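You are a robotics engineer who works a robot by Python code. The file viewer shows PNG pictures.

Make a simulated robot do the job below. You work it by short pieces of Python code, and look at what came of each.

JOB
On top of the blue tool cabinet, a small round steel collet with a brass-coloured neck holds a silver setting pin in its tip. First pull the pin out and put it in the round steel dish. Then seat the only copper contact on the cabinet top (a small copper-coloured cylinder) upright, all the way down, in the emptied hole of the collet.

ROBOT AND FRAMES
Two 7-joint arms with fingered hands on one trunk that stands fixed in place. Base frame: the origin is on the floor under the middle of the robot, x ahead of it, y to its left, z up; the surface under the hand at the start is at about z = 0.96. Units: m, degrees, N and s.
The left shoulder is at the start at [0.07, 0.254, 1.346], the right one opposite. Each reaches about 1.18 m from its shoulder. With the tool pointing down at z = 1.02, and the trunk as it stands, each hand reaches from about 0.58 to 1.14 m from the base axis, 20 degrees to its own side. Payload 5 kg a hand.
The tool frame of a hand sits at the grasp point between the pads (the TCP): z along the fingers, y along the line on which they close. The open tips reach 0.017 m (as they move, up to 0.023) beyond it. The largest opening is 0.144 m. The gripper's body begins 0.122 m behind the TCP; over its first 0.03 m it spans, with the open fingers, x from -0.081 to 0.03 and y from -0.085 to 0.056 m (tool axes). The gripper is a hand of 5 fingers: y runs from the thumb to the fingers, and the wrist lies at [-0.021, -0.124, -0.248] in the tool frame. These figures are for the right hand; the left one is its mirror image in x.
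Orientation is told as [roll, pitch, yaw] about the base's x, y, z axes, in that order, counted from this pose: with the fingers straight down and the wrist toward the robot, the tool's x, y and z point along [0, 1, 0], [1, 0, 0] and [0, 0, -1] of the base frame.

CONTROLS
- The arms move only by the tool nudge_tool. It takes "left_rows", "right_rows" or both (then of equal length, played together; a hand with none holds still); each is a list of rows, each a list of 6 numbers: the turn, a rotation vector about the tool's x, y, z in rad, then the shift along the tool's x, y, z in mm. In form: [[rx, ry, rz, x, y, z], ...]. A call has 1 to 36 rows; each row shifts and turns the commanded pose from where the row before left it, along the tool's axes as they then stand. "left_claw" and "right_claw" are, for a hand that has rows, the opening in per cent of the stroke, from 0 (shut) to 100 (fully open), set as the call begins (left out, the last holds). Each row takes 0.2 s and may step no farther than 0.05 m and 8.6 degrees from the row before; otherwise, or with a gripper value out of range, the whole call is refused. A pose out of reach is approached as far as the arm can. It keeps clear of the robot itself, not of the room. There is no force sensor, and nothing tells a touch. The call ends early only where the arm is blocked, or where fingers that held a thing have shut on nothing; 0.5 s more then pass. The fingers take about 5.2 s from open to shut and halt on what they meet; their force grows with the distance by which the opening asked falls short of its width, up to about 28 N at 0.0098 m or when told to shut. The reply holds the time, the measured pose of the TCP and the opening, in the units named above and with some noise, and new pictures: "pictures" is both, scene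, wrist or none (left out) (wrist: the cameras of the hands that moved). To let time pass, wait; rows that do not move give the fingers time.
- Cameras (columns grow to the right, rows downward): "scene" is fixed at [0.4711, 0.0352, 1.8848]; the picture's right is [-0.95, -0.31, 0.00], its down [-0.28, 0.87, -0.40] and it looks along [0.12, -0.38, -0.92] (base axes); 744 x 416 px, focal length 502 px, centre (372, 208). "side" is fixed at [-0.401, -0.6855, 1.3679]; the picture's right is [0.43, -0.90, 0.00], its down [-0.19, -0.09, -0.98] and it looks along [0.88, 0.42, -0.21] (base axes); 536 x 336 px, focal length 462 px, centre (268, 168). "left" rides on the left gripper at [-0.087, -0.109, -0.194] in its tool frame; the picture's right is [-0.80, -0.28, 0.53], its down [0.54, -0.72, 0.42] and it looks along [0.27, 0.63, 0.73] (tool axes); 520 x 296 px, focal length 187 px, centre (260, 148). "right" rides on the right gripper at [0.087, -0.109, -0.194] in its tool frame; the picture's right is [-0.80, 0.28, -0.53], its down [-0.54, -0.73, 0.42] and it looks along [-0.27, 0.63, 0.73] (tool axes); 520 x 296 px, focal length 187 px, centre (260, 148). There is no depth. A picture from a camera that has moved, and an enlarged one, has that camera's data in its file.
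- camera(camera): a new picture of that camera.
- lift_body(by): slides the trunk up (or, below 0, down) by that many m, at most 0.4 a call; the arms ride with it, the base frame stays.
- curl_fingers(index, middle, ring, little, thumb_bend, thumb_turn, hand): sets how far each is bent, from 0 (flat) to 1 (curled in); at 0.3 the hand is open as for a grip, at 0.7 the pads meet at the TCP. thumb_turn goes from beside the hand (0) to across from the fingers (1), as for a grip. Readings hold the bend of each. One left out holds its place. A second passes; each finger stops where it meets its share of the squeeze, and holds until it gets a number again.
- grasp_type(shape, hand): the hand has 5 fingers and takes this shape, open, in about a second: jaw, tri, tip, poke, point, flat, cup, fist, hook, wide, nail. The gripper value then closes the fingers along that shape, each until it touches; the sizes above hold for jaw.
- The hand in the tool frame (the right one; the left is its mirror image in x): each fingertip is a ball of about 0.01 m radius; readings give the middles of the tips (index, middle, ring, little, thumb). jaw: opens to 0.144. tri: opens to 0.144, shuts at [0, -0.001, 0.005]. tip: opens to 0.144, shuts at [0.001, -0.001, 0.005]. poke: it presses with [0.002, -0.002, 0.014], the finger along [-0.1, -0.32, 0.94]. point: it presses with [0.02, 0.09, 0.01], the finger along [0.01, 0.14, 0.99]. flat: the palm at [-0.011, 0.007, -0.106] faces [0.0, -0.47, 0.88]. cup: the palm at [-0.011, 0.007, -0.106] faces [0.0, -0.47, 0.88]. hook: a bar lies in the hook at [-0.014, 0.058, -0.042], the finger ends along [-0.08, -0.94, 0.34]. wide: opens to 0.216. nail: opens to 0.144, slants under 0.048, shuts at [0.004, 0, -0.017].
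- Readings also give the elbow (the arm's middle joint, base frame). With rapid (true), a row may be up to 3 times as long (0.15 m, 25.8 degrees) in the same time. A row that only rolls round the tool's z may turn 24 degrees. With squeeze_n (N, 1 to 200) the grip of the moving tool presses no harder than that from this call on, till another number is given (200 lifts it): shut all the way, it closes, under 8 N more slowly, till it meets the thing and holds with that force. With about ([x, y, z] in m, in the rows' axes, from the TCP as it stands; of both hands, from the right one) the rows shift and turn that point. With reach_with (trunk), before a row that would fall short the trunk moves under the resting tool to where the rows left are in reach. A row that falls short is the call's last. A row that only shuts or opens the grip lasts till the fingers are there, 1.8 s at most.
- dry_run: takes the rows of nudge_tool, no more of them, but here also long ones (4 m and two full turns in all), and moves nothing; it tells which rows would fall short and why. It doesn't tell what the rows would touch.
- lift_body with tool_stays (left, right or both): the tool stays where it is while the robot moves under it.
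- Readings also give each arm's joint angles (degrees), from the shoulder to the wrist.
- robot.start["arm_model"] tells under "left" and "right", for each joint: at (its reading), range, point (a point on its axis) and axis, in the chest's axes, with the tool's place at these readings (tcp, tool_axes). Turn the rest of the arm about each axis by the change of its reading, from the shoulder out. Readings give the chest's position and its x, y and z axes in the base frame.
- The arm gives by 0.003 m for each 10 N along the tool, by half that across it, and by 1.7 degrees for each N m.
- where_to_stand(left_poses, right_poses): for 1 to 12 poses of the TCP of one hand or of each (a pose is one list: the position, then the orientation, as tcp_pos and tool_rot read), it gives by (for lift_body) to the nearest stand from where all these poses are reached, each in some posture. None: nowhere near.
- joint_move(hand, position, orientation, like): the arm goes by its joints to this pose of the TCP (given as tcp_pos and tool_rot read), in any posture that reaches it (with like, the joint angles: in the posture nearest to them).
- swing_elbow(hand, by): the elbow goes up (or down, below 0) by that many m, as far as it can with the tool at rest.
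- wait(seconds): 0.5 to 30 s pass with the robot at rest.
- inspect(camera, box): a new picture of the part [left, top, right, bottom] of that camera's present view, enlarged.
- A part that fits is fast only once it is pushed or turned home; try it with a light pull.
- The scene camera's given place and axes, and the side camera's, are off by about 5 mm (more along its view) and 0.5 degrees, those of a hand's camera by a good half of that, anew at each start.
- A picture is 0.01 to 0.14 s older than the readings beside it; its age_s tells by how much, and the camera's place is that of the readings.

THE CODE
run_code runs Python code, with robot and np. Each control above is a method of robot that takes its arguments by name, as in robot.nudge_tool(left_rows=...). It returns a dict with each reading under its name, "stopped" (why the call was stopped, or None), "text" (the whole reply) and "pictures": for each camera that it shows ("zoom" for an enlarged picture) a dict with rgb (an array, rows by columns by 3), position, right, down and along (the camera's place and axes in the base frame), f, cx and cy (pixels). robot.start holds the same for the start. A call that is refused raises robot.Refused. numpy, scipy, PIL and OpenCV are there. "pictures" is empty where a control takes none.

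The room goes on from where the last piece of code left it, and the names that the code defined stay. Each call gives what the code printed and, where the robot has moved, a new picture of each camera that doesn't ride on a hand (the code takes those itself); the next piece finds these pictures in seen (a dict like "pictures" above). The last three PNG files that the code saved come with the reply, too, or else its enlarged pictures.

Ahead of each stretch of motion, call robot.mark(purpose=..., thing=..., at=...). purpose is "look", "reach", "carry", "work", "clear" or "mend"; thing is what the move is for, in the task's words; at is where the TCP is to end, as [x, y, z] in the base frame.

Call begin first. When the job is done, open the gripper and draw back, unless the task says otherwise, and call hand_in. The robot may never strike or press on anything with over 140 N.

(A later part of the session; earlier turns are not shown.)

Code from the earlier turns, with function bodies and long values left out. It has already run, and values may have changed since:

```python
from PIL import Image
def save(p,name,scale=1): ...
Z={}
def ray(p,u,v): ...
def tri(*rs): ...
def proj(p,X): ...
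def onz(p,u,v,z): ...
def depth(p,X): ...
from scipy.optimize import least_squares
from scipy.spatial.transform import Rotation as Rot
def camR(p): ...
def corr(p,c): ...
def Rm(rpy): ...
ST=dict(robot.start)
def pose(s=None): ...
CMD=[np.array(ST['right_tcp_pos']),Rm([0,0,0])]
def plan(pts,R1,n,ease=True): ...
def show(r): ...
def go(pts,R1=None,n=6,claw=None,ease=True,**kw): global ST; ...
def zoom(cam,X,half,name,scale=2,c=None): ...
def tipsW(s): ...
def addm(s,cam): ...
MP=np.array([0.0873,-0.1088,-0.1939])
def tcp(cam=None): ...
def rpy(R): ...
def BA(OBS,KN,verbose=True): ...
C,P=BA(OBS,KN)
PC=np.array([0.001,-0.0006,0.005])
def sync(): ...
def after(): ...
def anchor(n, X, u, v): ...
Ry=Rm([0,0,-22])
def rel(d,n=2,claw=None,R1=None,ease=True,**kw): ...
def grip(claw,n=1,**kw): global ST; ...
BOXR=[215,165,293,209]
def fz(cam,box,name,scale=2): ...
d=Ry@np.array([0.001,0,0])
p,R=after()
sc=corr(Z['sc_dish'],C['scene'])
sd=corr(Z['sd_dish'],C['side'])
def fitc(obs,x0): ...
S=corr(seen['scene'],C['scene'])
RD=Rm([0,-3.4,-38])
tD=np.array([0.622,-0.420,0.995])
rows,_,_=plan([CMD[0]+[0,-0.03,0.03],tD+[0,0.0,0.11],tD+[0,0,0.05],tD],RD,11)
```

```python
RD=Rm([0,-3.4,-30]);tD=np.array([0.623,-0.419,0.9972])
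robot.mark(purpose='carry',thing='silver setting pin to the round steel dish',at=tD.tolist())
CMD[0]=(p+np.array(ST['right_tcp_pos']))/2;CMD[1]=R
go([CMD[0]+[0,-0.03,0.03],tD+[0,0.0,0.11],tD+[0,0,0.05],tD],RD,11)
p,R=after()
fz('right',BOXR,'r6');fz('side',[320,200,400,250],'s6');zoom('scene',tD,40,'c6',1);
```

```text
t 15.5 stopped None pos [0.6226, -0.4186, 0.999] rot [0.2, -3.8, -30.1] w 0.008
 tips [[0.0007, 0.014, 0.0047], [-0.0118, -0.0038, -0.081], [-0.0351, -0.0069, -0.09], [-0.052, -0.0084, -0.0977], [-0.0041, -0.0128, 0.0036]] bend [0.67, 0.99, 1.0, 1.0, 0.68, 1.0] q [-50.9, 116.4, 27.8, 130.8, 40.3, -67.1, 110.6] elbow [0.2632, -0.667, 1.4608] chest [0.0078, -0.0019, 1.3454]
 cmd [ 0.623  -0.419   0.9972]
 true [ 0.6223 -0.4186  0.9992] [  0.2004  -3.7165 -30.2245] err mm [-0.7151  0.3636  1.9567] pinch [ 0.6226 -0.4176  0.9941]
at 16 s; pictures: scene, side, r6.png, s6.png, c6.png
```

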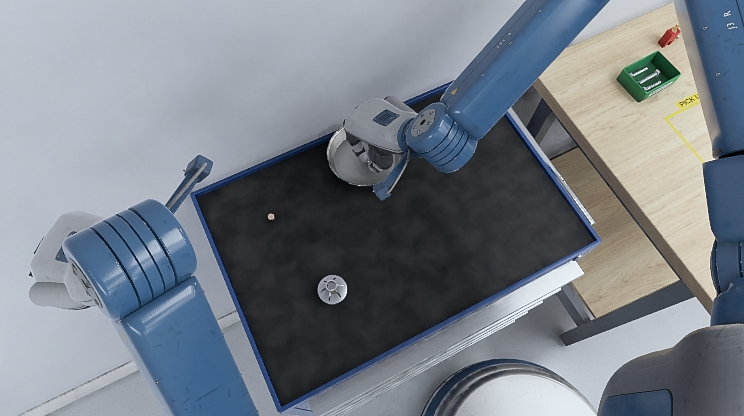

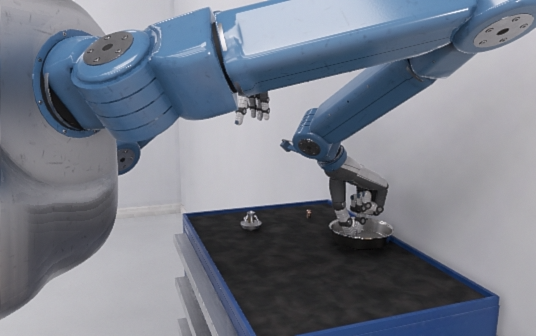

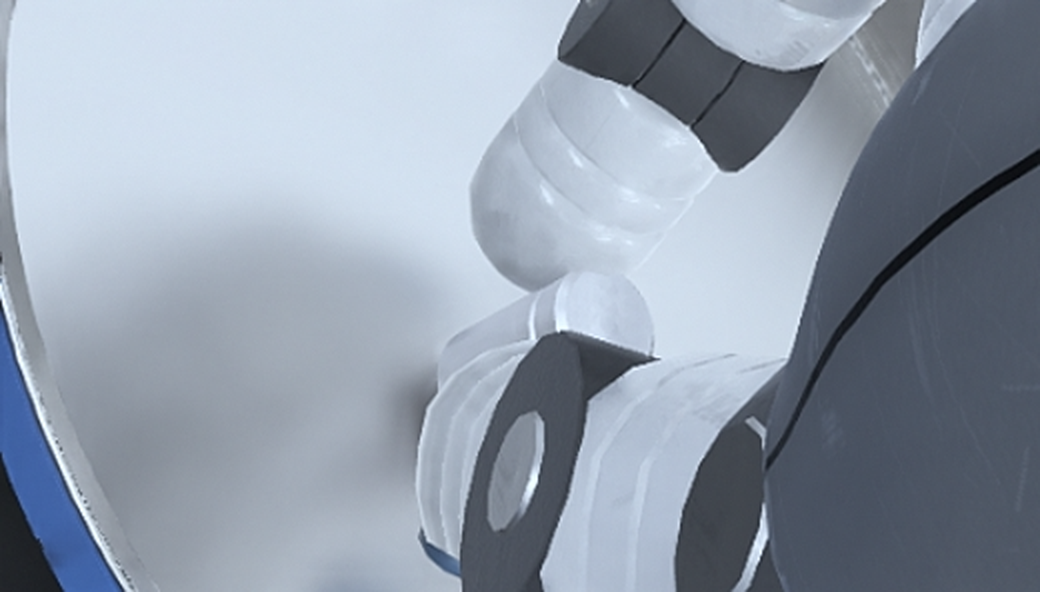

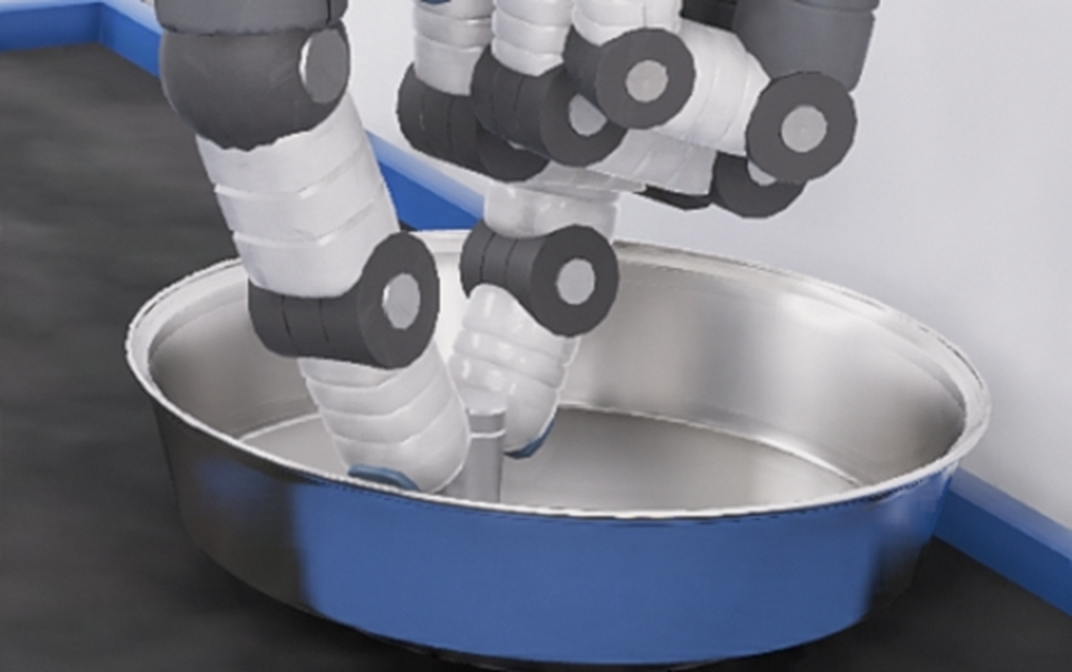

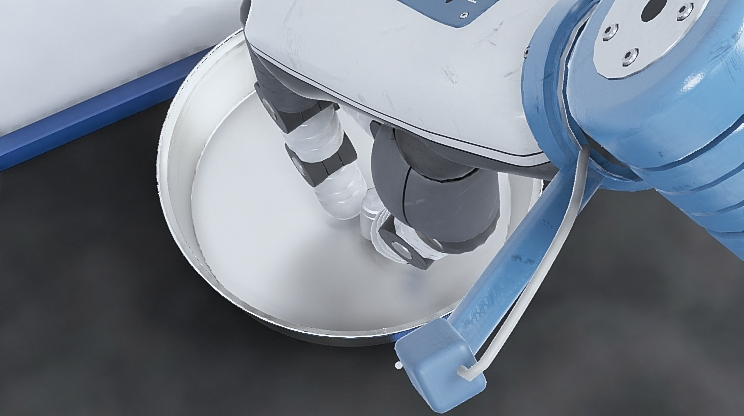

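```python
rel([0,0,-0.0027],1)
robot.mark(purpose='clear',thing='silver setting pin in the dish',at=[0.6226,-0.4186,0.9963])
grip(18,1)
p,R=after()
fz('right',BOXR,'r7');fz('scene',[302,260,364,320],'c7');fz('side',[232,200,272,238],'s7');
```

```text
t 16.0 stopped None pos [0.6235, -0.4175, 0.996] rot [0.1, -3.8, -30.0] w 0.008
 tips [[0.0007, 0.014, 0.0047], [-0.0118, -0.0038, -0.081], [-0.0351, -0.0069, -0.09], [-0.052, -0.0084, -0.0977], [-0.0041, -0.0128, 0.0036]] bend [0.67, 0.99, 1.0, 1.0, 0.68, 1.0] q [-51.4, 116.8, 28.0, 130.6, 40.1, -67.1, 111.0] elbow [0.2657, -0.6611, 1.4607] chest [0.008, -0.0019, 1.3454]
 cmd [ 0.623  -0.419   0.9945]
t 17.8 stopped None pos [0.6228, -0.4181, 0.9959] rot [0.1, -3.8, -30.1] w 0.0279
 tips [[0.0014, 0.0234, 0.0055], [-0.0115, -0.0055, -0.0681], [-0.0365, -0.0076, -0.0805], [-0.052, -0.0092, -0.0903], [-0.0017, -0.0235, 0.0036]] bend [0.62, 0.93, 0.96, 0.97, 0.62, 1.0] q [-51.4, 116.7, 27.9, 130.6, 40.0, -67.1, 111.0] elbow [0.2656, -0.6647, 1.4592] chest [0.0079, -0.0021, 1.3454]
 true [ 0.6235 -0.4178  0.9977] [  0.215   -3.6744 -30.1845] err mm [0.487  1.2176 3.2455] pinch [ 0.6238 -0.4168  0.9927]
at 18 s; pictures: scene, side, r7.png, c7.png, s7.png
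```

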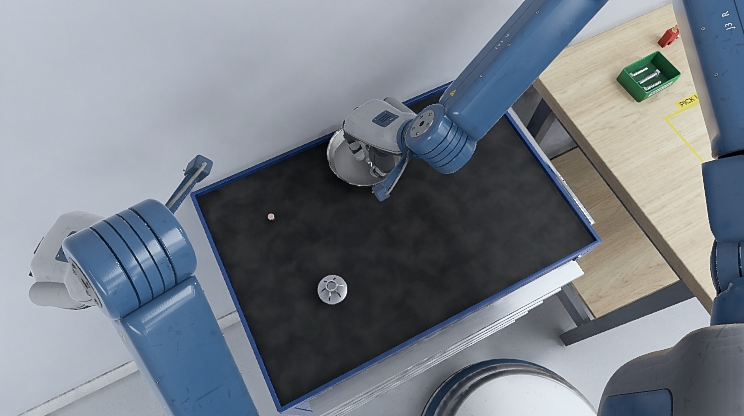

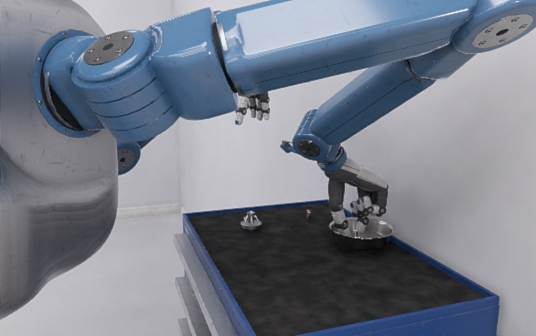

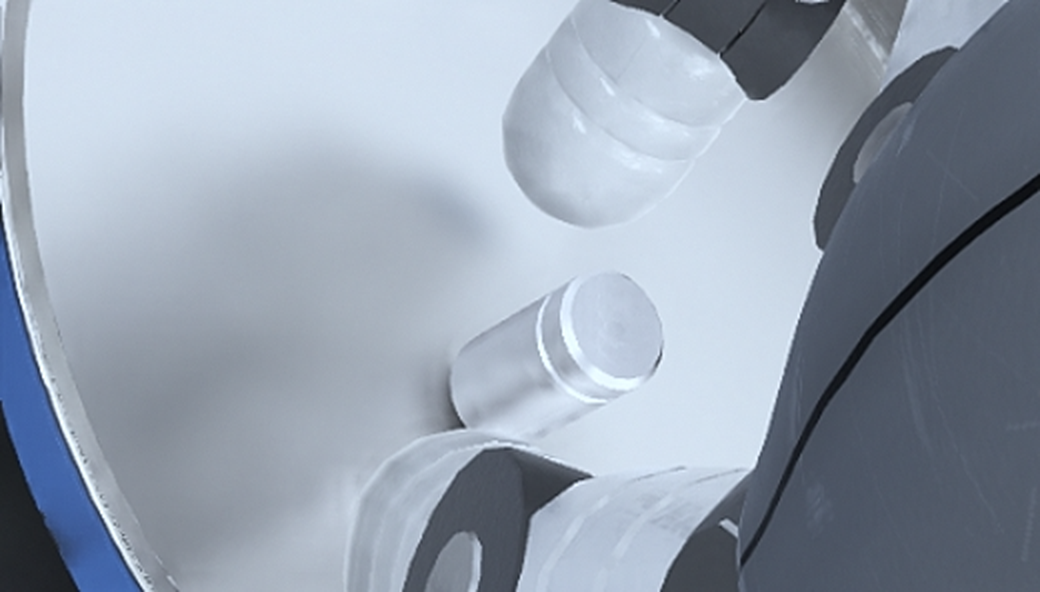

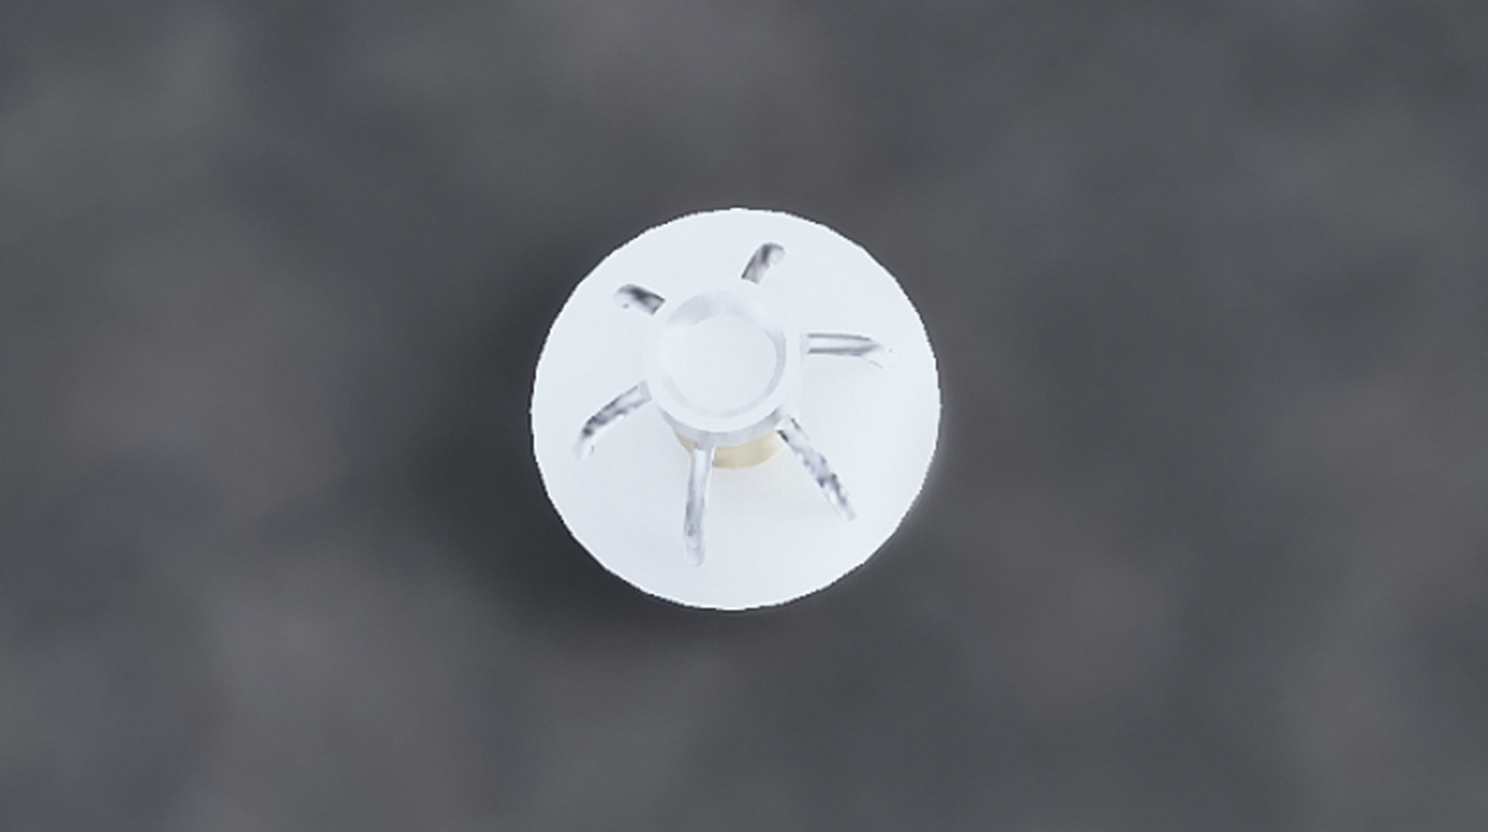

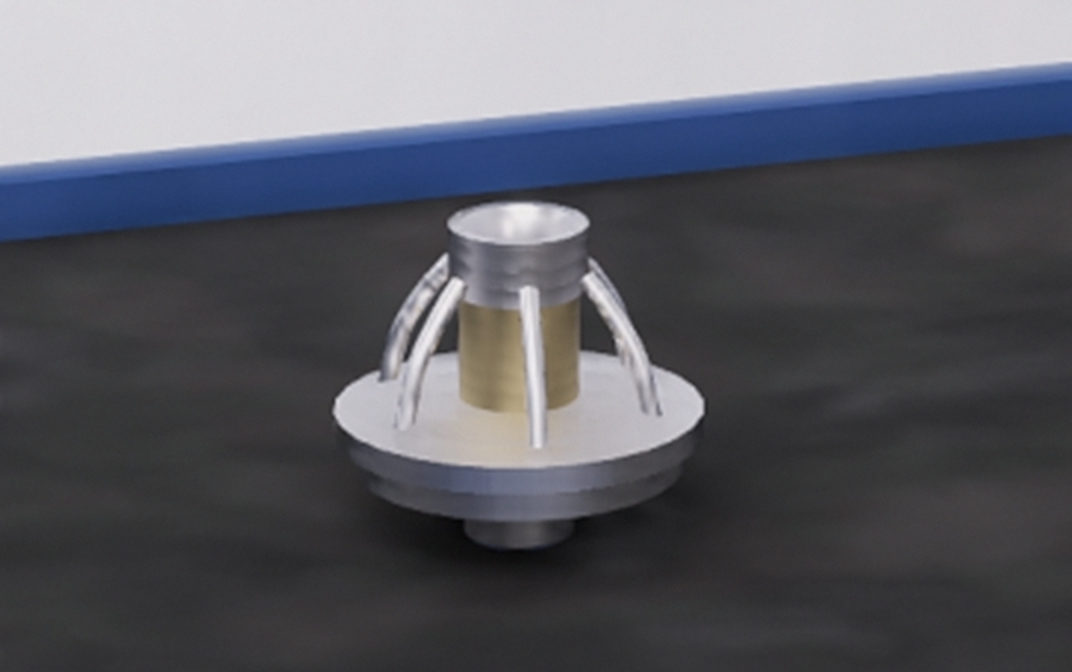

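```python
RC=Rm([0,-4,-24])
tC=P['con']+[0,0,-0.0037]-RC@PC
CMD[0]=np.array([0.6232,-0.4179,0.9964]);CMD[1]=R
h=tC+[0,0,0.022]
pts=[CMD[0]+[0,0,0.07],CMD[0]+[0,0,0.11],h+[0,0,0.10],h+[0,0,0.05],h]
rows,_,_=plan(pts,RC,13);d=robot.dry_run(right_rows=rows)['text'];print(d)
if d.startswith('every'):
    robot.mark(purpose='reach',thing='copper contact',at=tC.tolist())
    go(pts,RC,13)
    p,R=after()
    fz('right',BOXR,'r8');zoom('side',P['con']+[0,0,0.01],19,'s8');zoom('scene',P['con']+[0,0,0.01],22,'c8',1.5);
```

```text
every row is in reach
right fingertips at the last pose, as now bent (base frame): [[0.789, -0.264, 0.999], [0.753, -0.262, 1.071], [0.74, -0.283, 1.083], [0.731, -0.296, 1.093], [0.745, -0.247, 0.998]]
t 20.8 stopped None pos [0.767, -0.2563, 1.0041] rot [0.2, -3.8, -24.1] w 0.0279
 tips [[0.0004, 0.0232, 0.0051], [-0.012, -0.006, -0.0673], [-0.0359, -0.0087, -0.0791], [-0.0519, -0.0123, -0.0882], [0.0003, -0.0245, 0.0041]] bend [0.62, 0.93, 0.95, 0.96, 0.62, 1.0] q [-63.2, 143.6, 41.4, 112.1, 52.3, -61.5, 114.2] elbow [0.4304, -0.5148, 1.5005] chest [0.0095, -0.0024, 1.346]
 cmd [ 0.7674 -0.2543  1.0051]
 true [ 0.7676 -0.2564  1.0039] [  0.2154  -3.9196 -24.0649] err mm [ 0.1958 -2.1588 -1.2606] pinch [ 0.7678 -0.2554  0.9988]
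at 21 s; pictures: scene, side, r8.png, s8.png, c8.png
```

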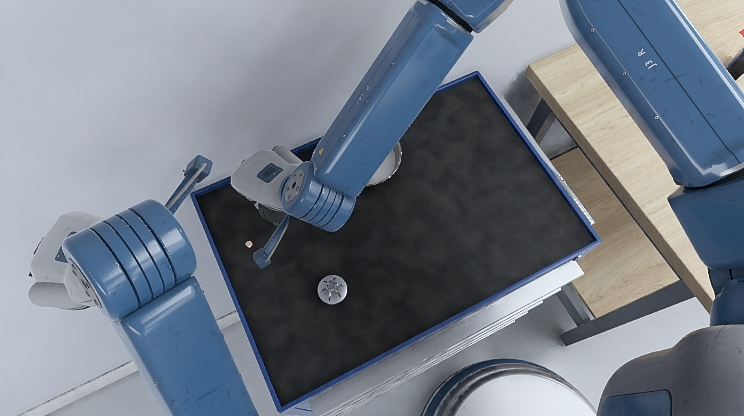

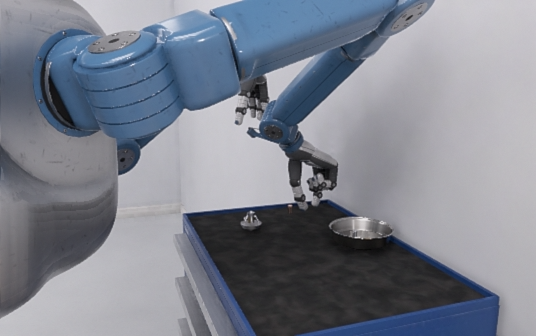

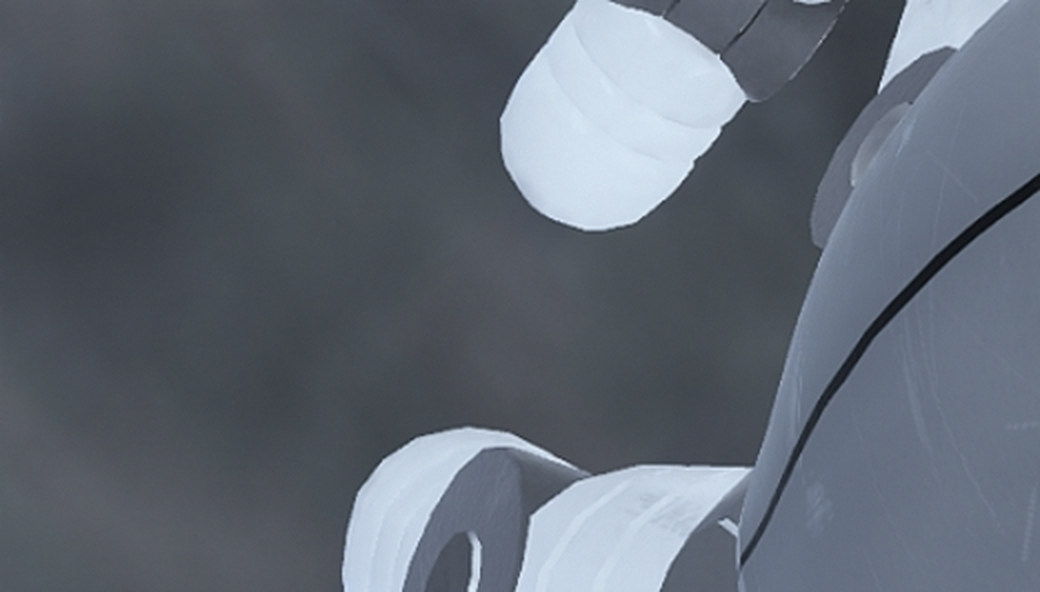

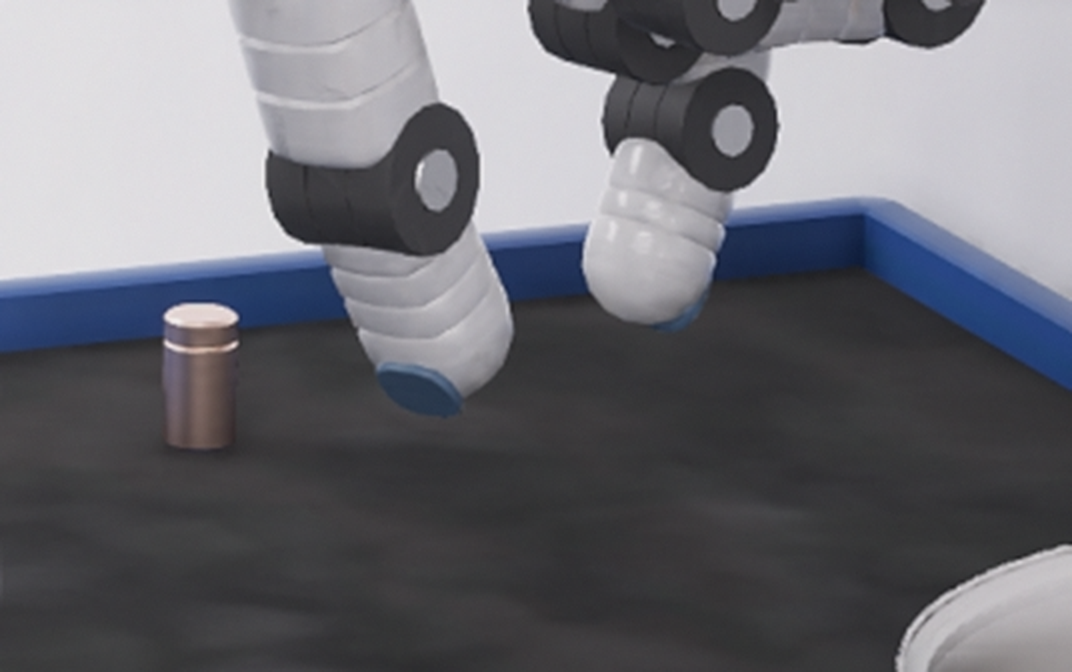

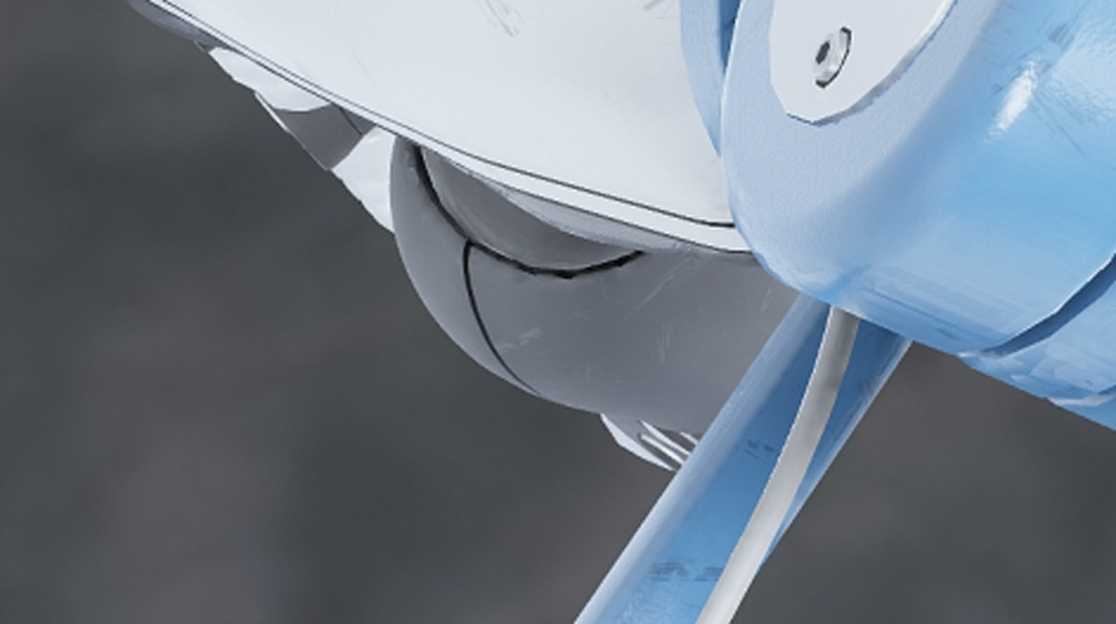

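```python
Xc=onz(corr(seen['scene'],C['scene']),249,244,0.9818);print(Xc)
a=zoom('scene',Xc,18,'c9',1);b=zoom('side',Xc-[0,0,0.01],11,'s9',1);c=zoom('right',Xc,16,'r9',1);d=zoom('left',Xc,16,'l9',1)
e=fz('scene',[302,260,364,320],'c9c',1);f=fz('side',[320,200,400,250],'s9d',1)
def mosaic(ps,name,cols=2):
    W=max(p['rgb'].shape[1] for p in ps);H=max(p['rgb'].shape[0] for p in ps)
    im=Image.new('RGB',(W*cols,H*((len(ps)+cols-1)//cols)))
    for i,p_ in enumerate(ps): im.paste(Image.fromarray(p_['rgb']),(W*(i%cols),H*(i//cols)))
    im.save(name)
mosaic([a,b,c,d],'m1.png');mosaic([e,f],'m2.png');mosaic([Z['r9_full'],Z['l9_full']],'m3.png')
```

```text
[ 0.7857 -0.1881  0.9818]
at 21 s; pictures: m1.png, m2.png, m3.png
```

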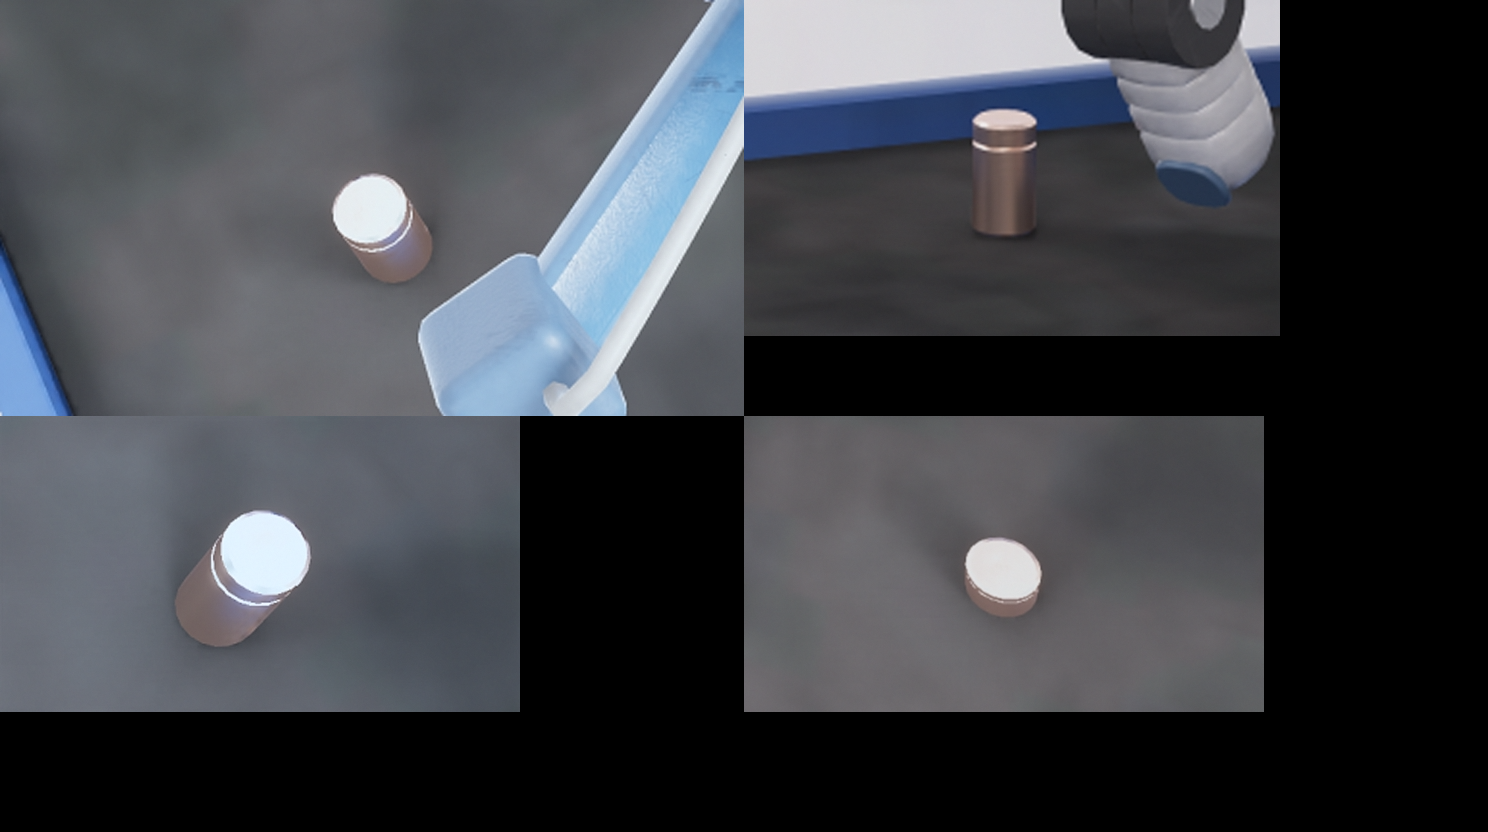

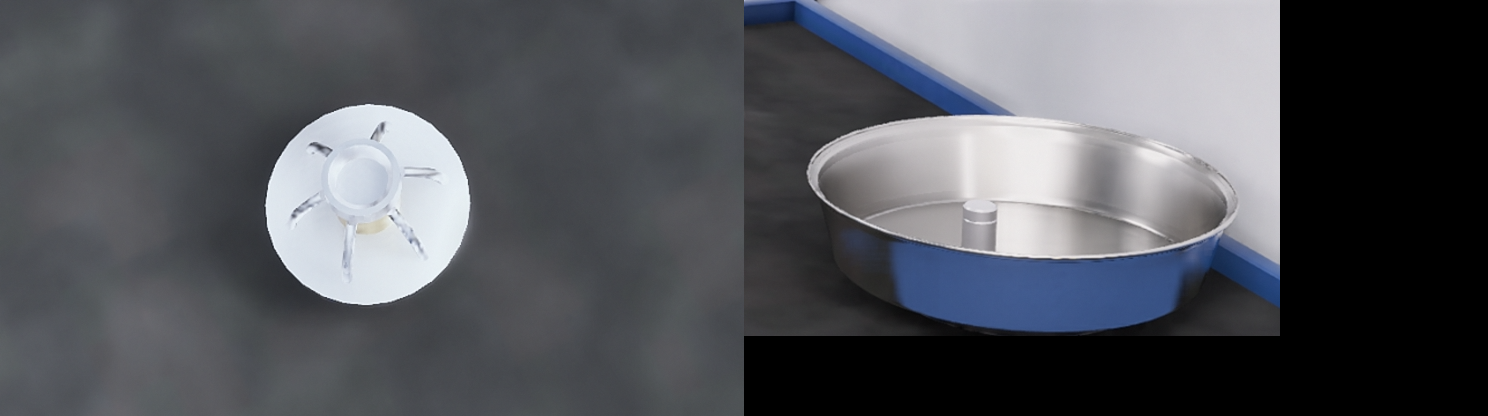

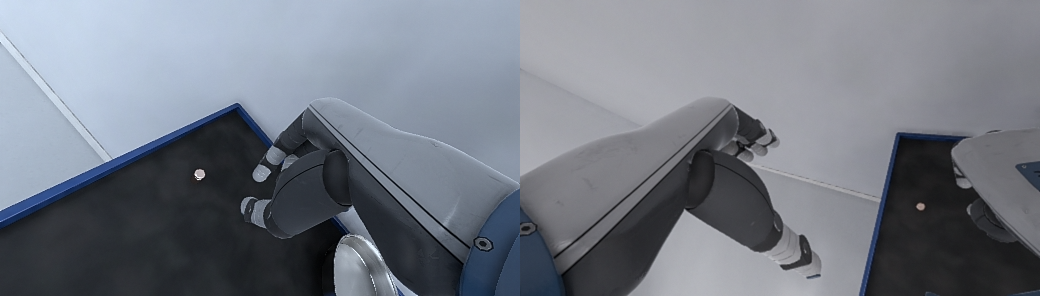

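```python
rs=[ray(corr(Z['c9'],C['scene']),370,208),ray(corr(Z['s9'],C['side']),1004.5-744,120),ray(corr(Z['l9'],C['left']),1003-744,569-416),ray(corr(Z['r9'],C['right']),265.5,552.5-416)]
print(tri(*rs[:2]),tri(*rs[:3]),tri(*rs))
P['con2']=tri(*rs)[0]
print(ST['left_tcp_pos'],ST['left_tool_rot'])
LT=np.array(ST['left_tcp_pos'])+np.array(ST['left_fingertips'])@Rm(ST['left_tool_rot']).T
for yaw in(-24,-12,-6,0):
    Rr=Rm([0,-4,yaw]);t=P['con2']+[0,0,-0.0037]-Rr@PC
    print(yaw,[round(float(np.linalg.norm(LT-(t+[0,0,dz]+Rr@MP),axis=1).min()),3) for dz in(0,0.025,0.06)])
q=corr(Z['r8'],C['right']);s=corr(Z['s8'],C['side'])
_,sh=anchor('r9',P['con2'],265.5,552.5-416);q['position']=q['position']+sh;print(sh)
I,e1=tri(ray(q,592/2,138/2),ray(s,648/2,259/2));Th,e2=tri(ray(q,464/2,549/2),ray(s,439/2,326/2))
print('tool',R.T@(I-p-sh)*1000,e1,R.T@(Th-p-sh)*1000,e2)
```

```text
(array([ 0.7859, -0.1879,  0.9818]), [np.float64(0.00016295005561693418), np.float64(0.00016295005561689336)]) (array([ 0.7857, -0.1879,  0.9819]), [np.float64(0.000255087608403869), np.float64(9.890907535821467e-05), np.float64(0.00016929620660774934)]) (array([ 0.7859, -0.188 ,  0.9821]), [np.float64(0.00010364653602618854), np.float64(0.00048085878356473547), np.float64(0.00048719542065378676), np.float64(0.0010207741681947174)])
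[0.829, -0.0435, 1.2254] [0.0, 0.1, 0.0]
-24 [0.067, 0.049, 0.041]
-12 [0.089, 0.076, 0.071]
-6 [0.101, 0.09, 0.086]
0 [0.114, 0.105, 0.101]
[-0.0007  0.0006 -0.0005]
tool [ 1.8844 22.3754  5.0047] [np.float64(0.0006004252618798784), np.float64(0.0006004252618801688)] [  1.5016 -23.7716   3.4002] [np.float64(0.00021459699796755089), np.float64(0.0002145969979675451)]
at 21 s; pictures: none, as the robot has not moved
```

```python
P['con2']=np.array([0.7858,-0.1879,0.9819])
PC=np.array([0.0016,0.0,0.0045])
RC=Rm([0,-4,-9])
tC=P['con2']+[0,0,-0.004]-RC@PC
CMD[0]=p+sh;CMD[1]=R
h=tC+[0,0,0.012]
pts=[CMD[0]+[0,0.01,0.012],h+[0,0,0.03],h+[0,0,0.018],h]
rows,_,_=plan(pts,RC,7);d=robot.dry_run(right_rows=rows)['text'];print(d)
if d.startswith('every'):
    robot.mark(purpose='reach',thing='copper contact',at=tC.tolist())
    go(pts,RC,7,claw=15)
    p,R=after()
    fz('right',BOXR,'r10');zoom('side',P['con2'],16,'s10');zoom('left',P['con2'],18,'l10');
```

```text
right hand would fall short: row 7 (row 7: joint 1, 2 at its end (1 is at the shoulder); short by 0.006 m and 1.0 degrees; another posture of the arm reaches the last pose; with reach_with the robot looks for a place from which the rows are in reach)
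right fingertips at the last pose, as now bent (base frame): [[0.808, -0.192, 0.991], [0.773, -0.199, 1.061], [0.764, -0.222, 1.073], [0.759, -0.237, 1.082], [0.762, -0.185, 0.989]]
at 21 s; pictures: scene, side
```

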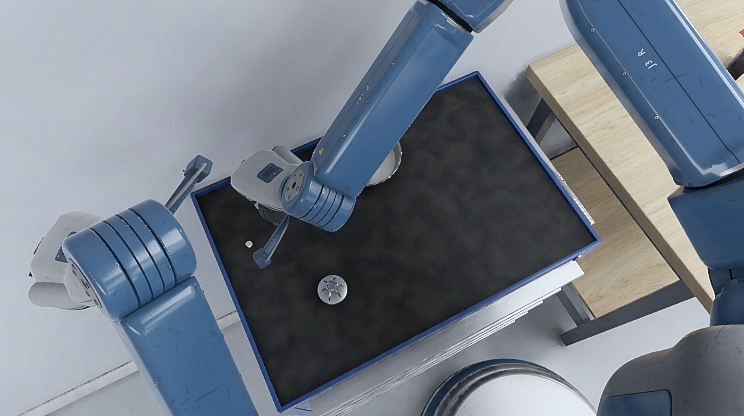

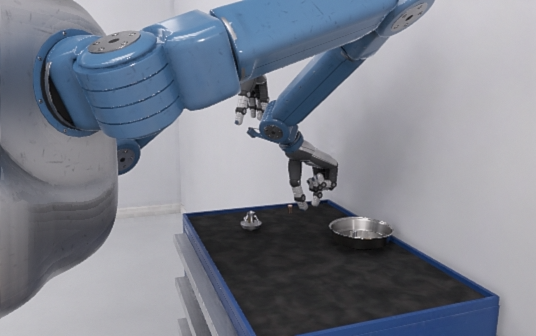

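```python
AM=robot.start['arm_model']['right']
def fk(q):
    Rr=np.eye(3);t=np.zeros(3);pts=[]
    for i in range(7):
        a=np.array(AM['axis'][i]);pt=np.array(AM['point'][i]);pts.append(Rr@pt+t)
        Ri=Rot.from_rotvec(a/np.linalg.norm(a)*np.radians(q[i]-AM['at'][i])).as_matrix()
        t=t+Rr@(pt-Ri@pt);Rr=Rr@Ri
    Rc=np.array(ST['chest axes']).T;pc=np.array(ST['chest position'])
    return pc+Rc@(Rr@np.array(AM['tcp'])+t),Rc@Rr@np.array(AM['tool_axes']).T,pc+Rc@pts[3]
q0=np.array(ST['right_joint angles']);print(fk(q0)[0],rpy(fk(q0)[1]))
rg=np.array(AM['range'])
def ik(pt,Rt,q0):
    def f(q):
        a,b,_=fk(q);m=np.minimum(q-rg[:,0],rg[:,1]-q)
        return np.r_[(a-pt)*1e4,Rot.from_matrix(b@Rt.T).as_rotvec()*3e3,np.exp(-m/5),(q-q0)*0.003]
    s=least_squares(f,q0);return np.round(s.x,1)
tK=np.array([0.6061,-0.1553,1.0227])
for yaw in(-22,-9,0,8,15,25):
    Rr=Rm([0,-4,yaw]);t=P['con2']+[0,0,-0.004]-Rr@PC
    rows,_,_=plan([CMD[0]+[0,0.01,0.012],t+[0,0,0.042],t+[0,0,0.03],t],Rr,10)
    print(yaw,ik(t,Rr,q0),ik(tK,Rr,q0),robot.dry_run(right_rows=rows)['text'].split('\n')[0][:120])
```

```text
[ 0.7636 -0.2525  1.0086] [  0.1431  -4.1657 -24.0477]
-22 [-68.9 150.3  45.4 106.8  52.6 -62.2 114.9] [-65.  146.9  49.6 133.2  51.1 -79.9 129.5] right hand would fall short: row 6, 7, 8, 9 (row 6: joint 1, 2 at its end (1 is at the shoulder); short by 0.012 m and 0
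-9 [-66.7 147.9  42.1 108.1  47.9 -51.7 107.1] [-62.1 143.7  45.4 135.   44.2 -70.3 120.3] right hand would fall short: row 7, 8 (row 7: joint 1, 2 at its end (1 is at the shoulder); short by 0.004 m and 0.0 deg
0 [-65.5 146.5  40.  108.1  45.5 -43.9 101.1] [-60.  141.4  42.4 135.5  40.  -62.7 113.8] every row is in reach
8 [-64.5 145.4  38.2 107.6  44.3 -36.7  95.1] [-58.3 139.5  39.8 135.3  37.1 -55.5 107.6] every row is in reach
15 [-63.9 144.7  36.9 106.6  44.4 -30.2  88.9] [-56.9 138.   37.8 134.8  35.2 -49.  101.9] every row is in reach
25 [-63.3 144.   35.2 104.6  48.3 -20.8  76.8] [-55.2 136.1  35.2 133.3  34.2 -39.3  92.9] every row is in reach
at 21 s; pictures: scene, side
```

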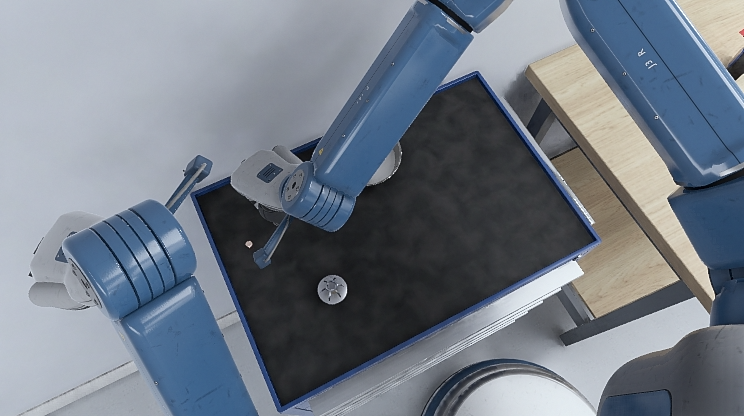

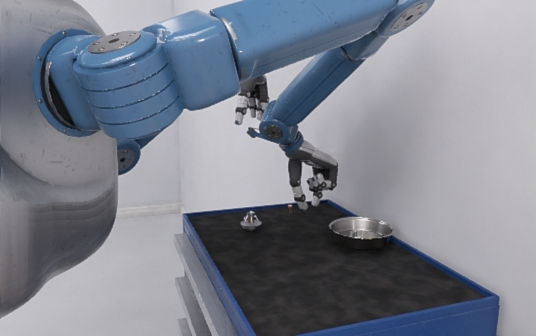

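```python
RC=Rm([0,-4,6])
tC=P['con2']+[0,0,-0.004]-RC@PC
h=tC+[0,0,0.014]
pts=[CMD[0]+[0,0.01,0.012],h+[0,0,0.03],h+[0,0,0.018],h]
rows,_,_=plan(pts,RC,8);d=robot.dry_run(right_rows=rows)['text'];print(d)
if d.startswith('every'):
    robot.mark(purpose='reach',thing='copper contact',at=tC.tolist())
    go(pts,RC,8,claw=15)
    p,R=after()
    a=zoom('left',P['con2'],18,'l10');b=zoom('scene',P['con2'],20,'c10');fz('right',BOXR,'r10');zoom('side',P['con2'],16,'s10');mosaic([b,a],'m1.png')
```

```text
every row is in reach
right fingertips at the last pose, as now bent (base frame): [[0.809, -0.186, 0.993], [0.776, -0.202, 1.063], [0.774, -0.226, 1.075], [0.773, -0.242, 1.084], [0.762, -0.192, 0.991]]
t 22.9 stopped None pos [0.7856, -0.189, 0.9971] rot [-0.4, -4.0, 5.9] w 0.02
 tips [[0.0037, 0.0202, 0.0055], [-0.0141, -0.0048, -0.0667], [-0.0352, -0.0101, -0.0785], [-0.0514, -0.0112, -0.0879], [-0.0005, -0.0219, 0.0035]] bend [0.63, 0.93, 0.95, 0.96, 0.64, 1.0] q [-64.0, 144.4, 40.7, 109.3, 46.4, -40.9, 93.9] elbow [0.4363, -0.5063, 1.4931] chest [0.0095, -0.0024, 1.346]
 cmd [ 0.7857 -0.1895  0.9964]
 true [ 0.7842 -0.1898  0.9967] [-0.429  -4.0474  6.0745] err mm [-1.4816 -0.2989  0.3312] pinch [ 0.7843 -0.1882  0.9922]
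at 23 s; pictures: scene, side, r10.png, s10.png, m1.png
```

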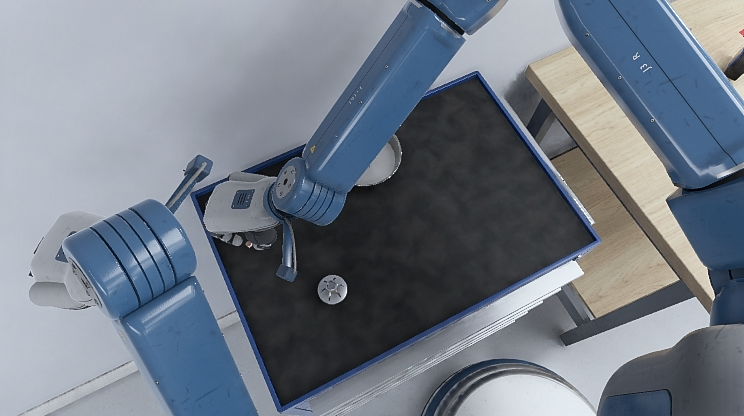

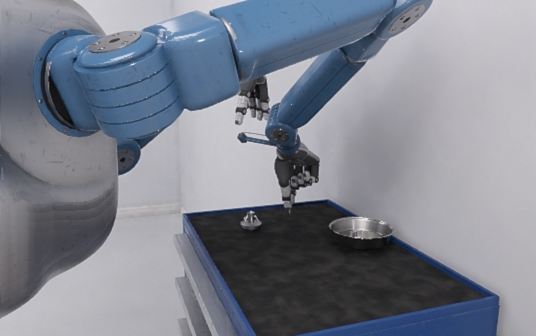

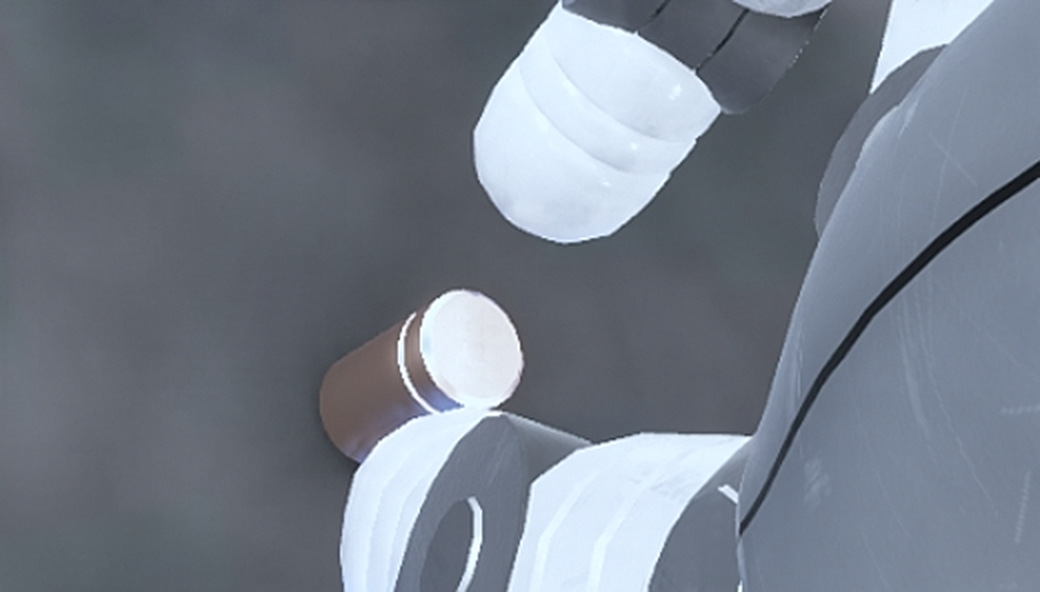

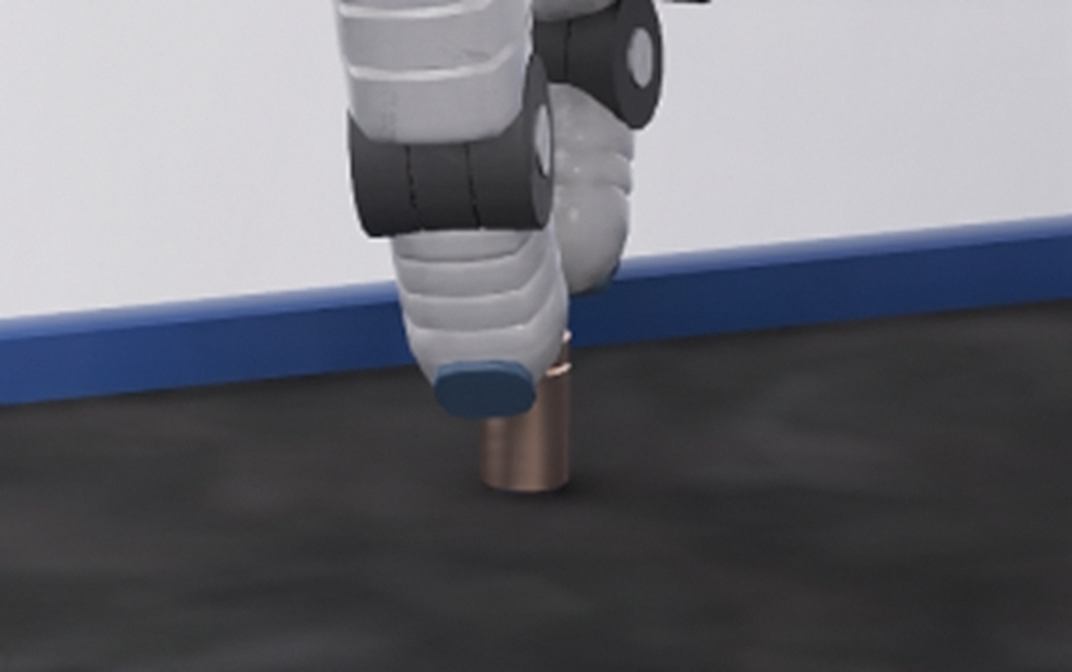

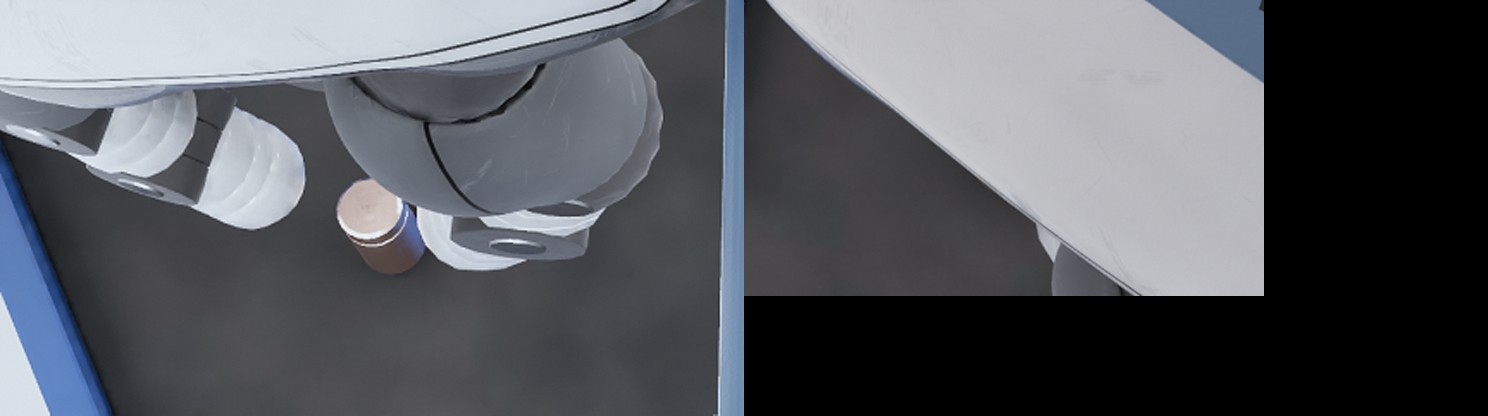

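```python
def anch(n,cam,X,u,v):
    q=corr(Z[n],C[cam]);o,d=ray(q,u,v);w=X-o
    sh=w-d*(w@d);q['position']=q['position']+sh;print(n,'shift',np.round(sh*1000,2));return q
def sph(obs,x0):
    rs=[ray(q,u/k,v/k) for q,k,l in obs for u,v in l]
    s=least_squares(lambda x:[np.linalg.norm(np.cross(x[:3]-o,d))-x[3] for o,d in rs],np.r_[x0,0.01],x_scale=1e-3,gtol=1e-14)
    return s.x[:3],s.x[3],np.round(s.fun*1000,1)
X=P['con2']
qr=anch('r10','right',X,471/2,349/2);qc=anch('c10','scene',X,370,209);qs=anch('s10','side',X,527/2,336/2)
I,ri,e=sph([(qr,2,[(473,135),(477,180),(497,213),(530,235),(566,243),(610,235),(640,212)]),(qs,2,[(629,225),(622,260),(600,285),(575,293)]),(qc,1,[(305,178),(298,205),(275,224),(250,229),(298,150)])],X+[.02,0,.01]);print(I,ri,e)
Th,rt,e=sph([(qr,2,[(340,540),(352,480),(385,440),(415,420)]),(qs,2,[(406,330),(415,360),(567,315),(558,352),(545,372)]),(qc,1,[(417,212),(425,243),(445,262),(480,271)])],X+[-.02,0,.01]);print(Th,rt,e)
Ry=Rm([0,0,6]);print('idx',Ry.T@(I-X)*1000,'thumb',Ry.T@(Th-X)*1000)
```

```text
r10 shift [ 0.77 -0.49  0.68]
c10 shift [-0.09 -0.08 -0.01]
s10 shift [0.12 0.09 0.5 ]
[ 0.8053 -0.1845  0.9921] 0.009706993469316808 [ 0.   0.1  0.1 -0.  -0.   0.1  0.1 -0.1  0.1  0.1 -0.2 -0.2  0.2  0.
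 -0.1 -0.2]
[ 0.7635 -0.1912  0.9911] 0.01093135573033273 [ 0.   0.1 -0.1 -0.   0.   0.3  0.  -0.1 -0.   0.1  0.1 -0.2 -0.3]
idx [  1.3649  19.7991 -10.1664] thumb [ -0.9248 -22.5449  -9.1604]
at 23 s; pictures: none, as the robot has not moved
```

```python
CMD[1]=R
rel(Ry@np.array([-0.0006,0.0002,0.0138]),3)
p,R=after()
b=zoom('scene',P['con2'],20,'c11',2);fz('right',BOXR,'r11');zoom('side',P['con2'],16,'s11');
```

```text
t 24.1 stopped None pos [0.7834, -0.19, 0.983] rot [-0.4, -4.0, 5.8] w 0.0215
 tips [[0.0053, 0.0192, 0.0058], [-0.0173, -0.0048, -0.067], [-0.0352, -0.0101, -0.0785], [-0.0514, -0.0112, -0.0879], [-0.0005, -0.0219, 0.0035]] bend [0.65, 0.93, 0.95, 0.96, 0.64, 1.0] q [-65.6, 144.4, 41.0, 108.9, 44.5, -41.1, 95.1] elbow [0.438, -0.5073, 1.4827] chest [0.0096, -0.0023, 1.346]
 cmd [ 0.7859 -0.1901  0.9826]
 true [ 0.7848 -0.1895  0.9812] [-0.4293 -4.0436  5.9266] err mm [-1.1501  0.637  -1.3764] pinch [ 0.7849 -0.1879  0.9767]
at 24 s; pictures: scene, side, c11.png, r11.png, s11.png
```

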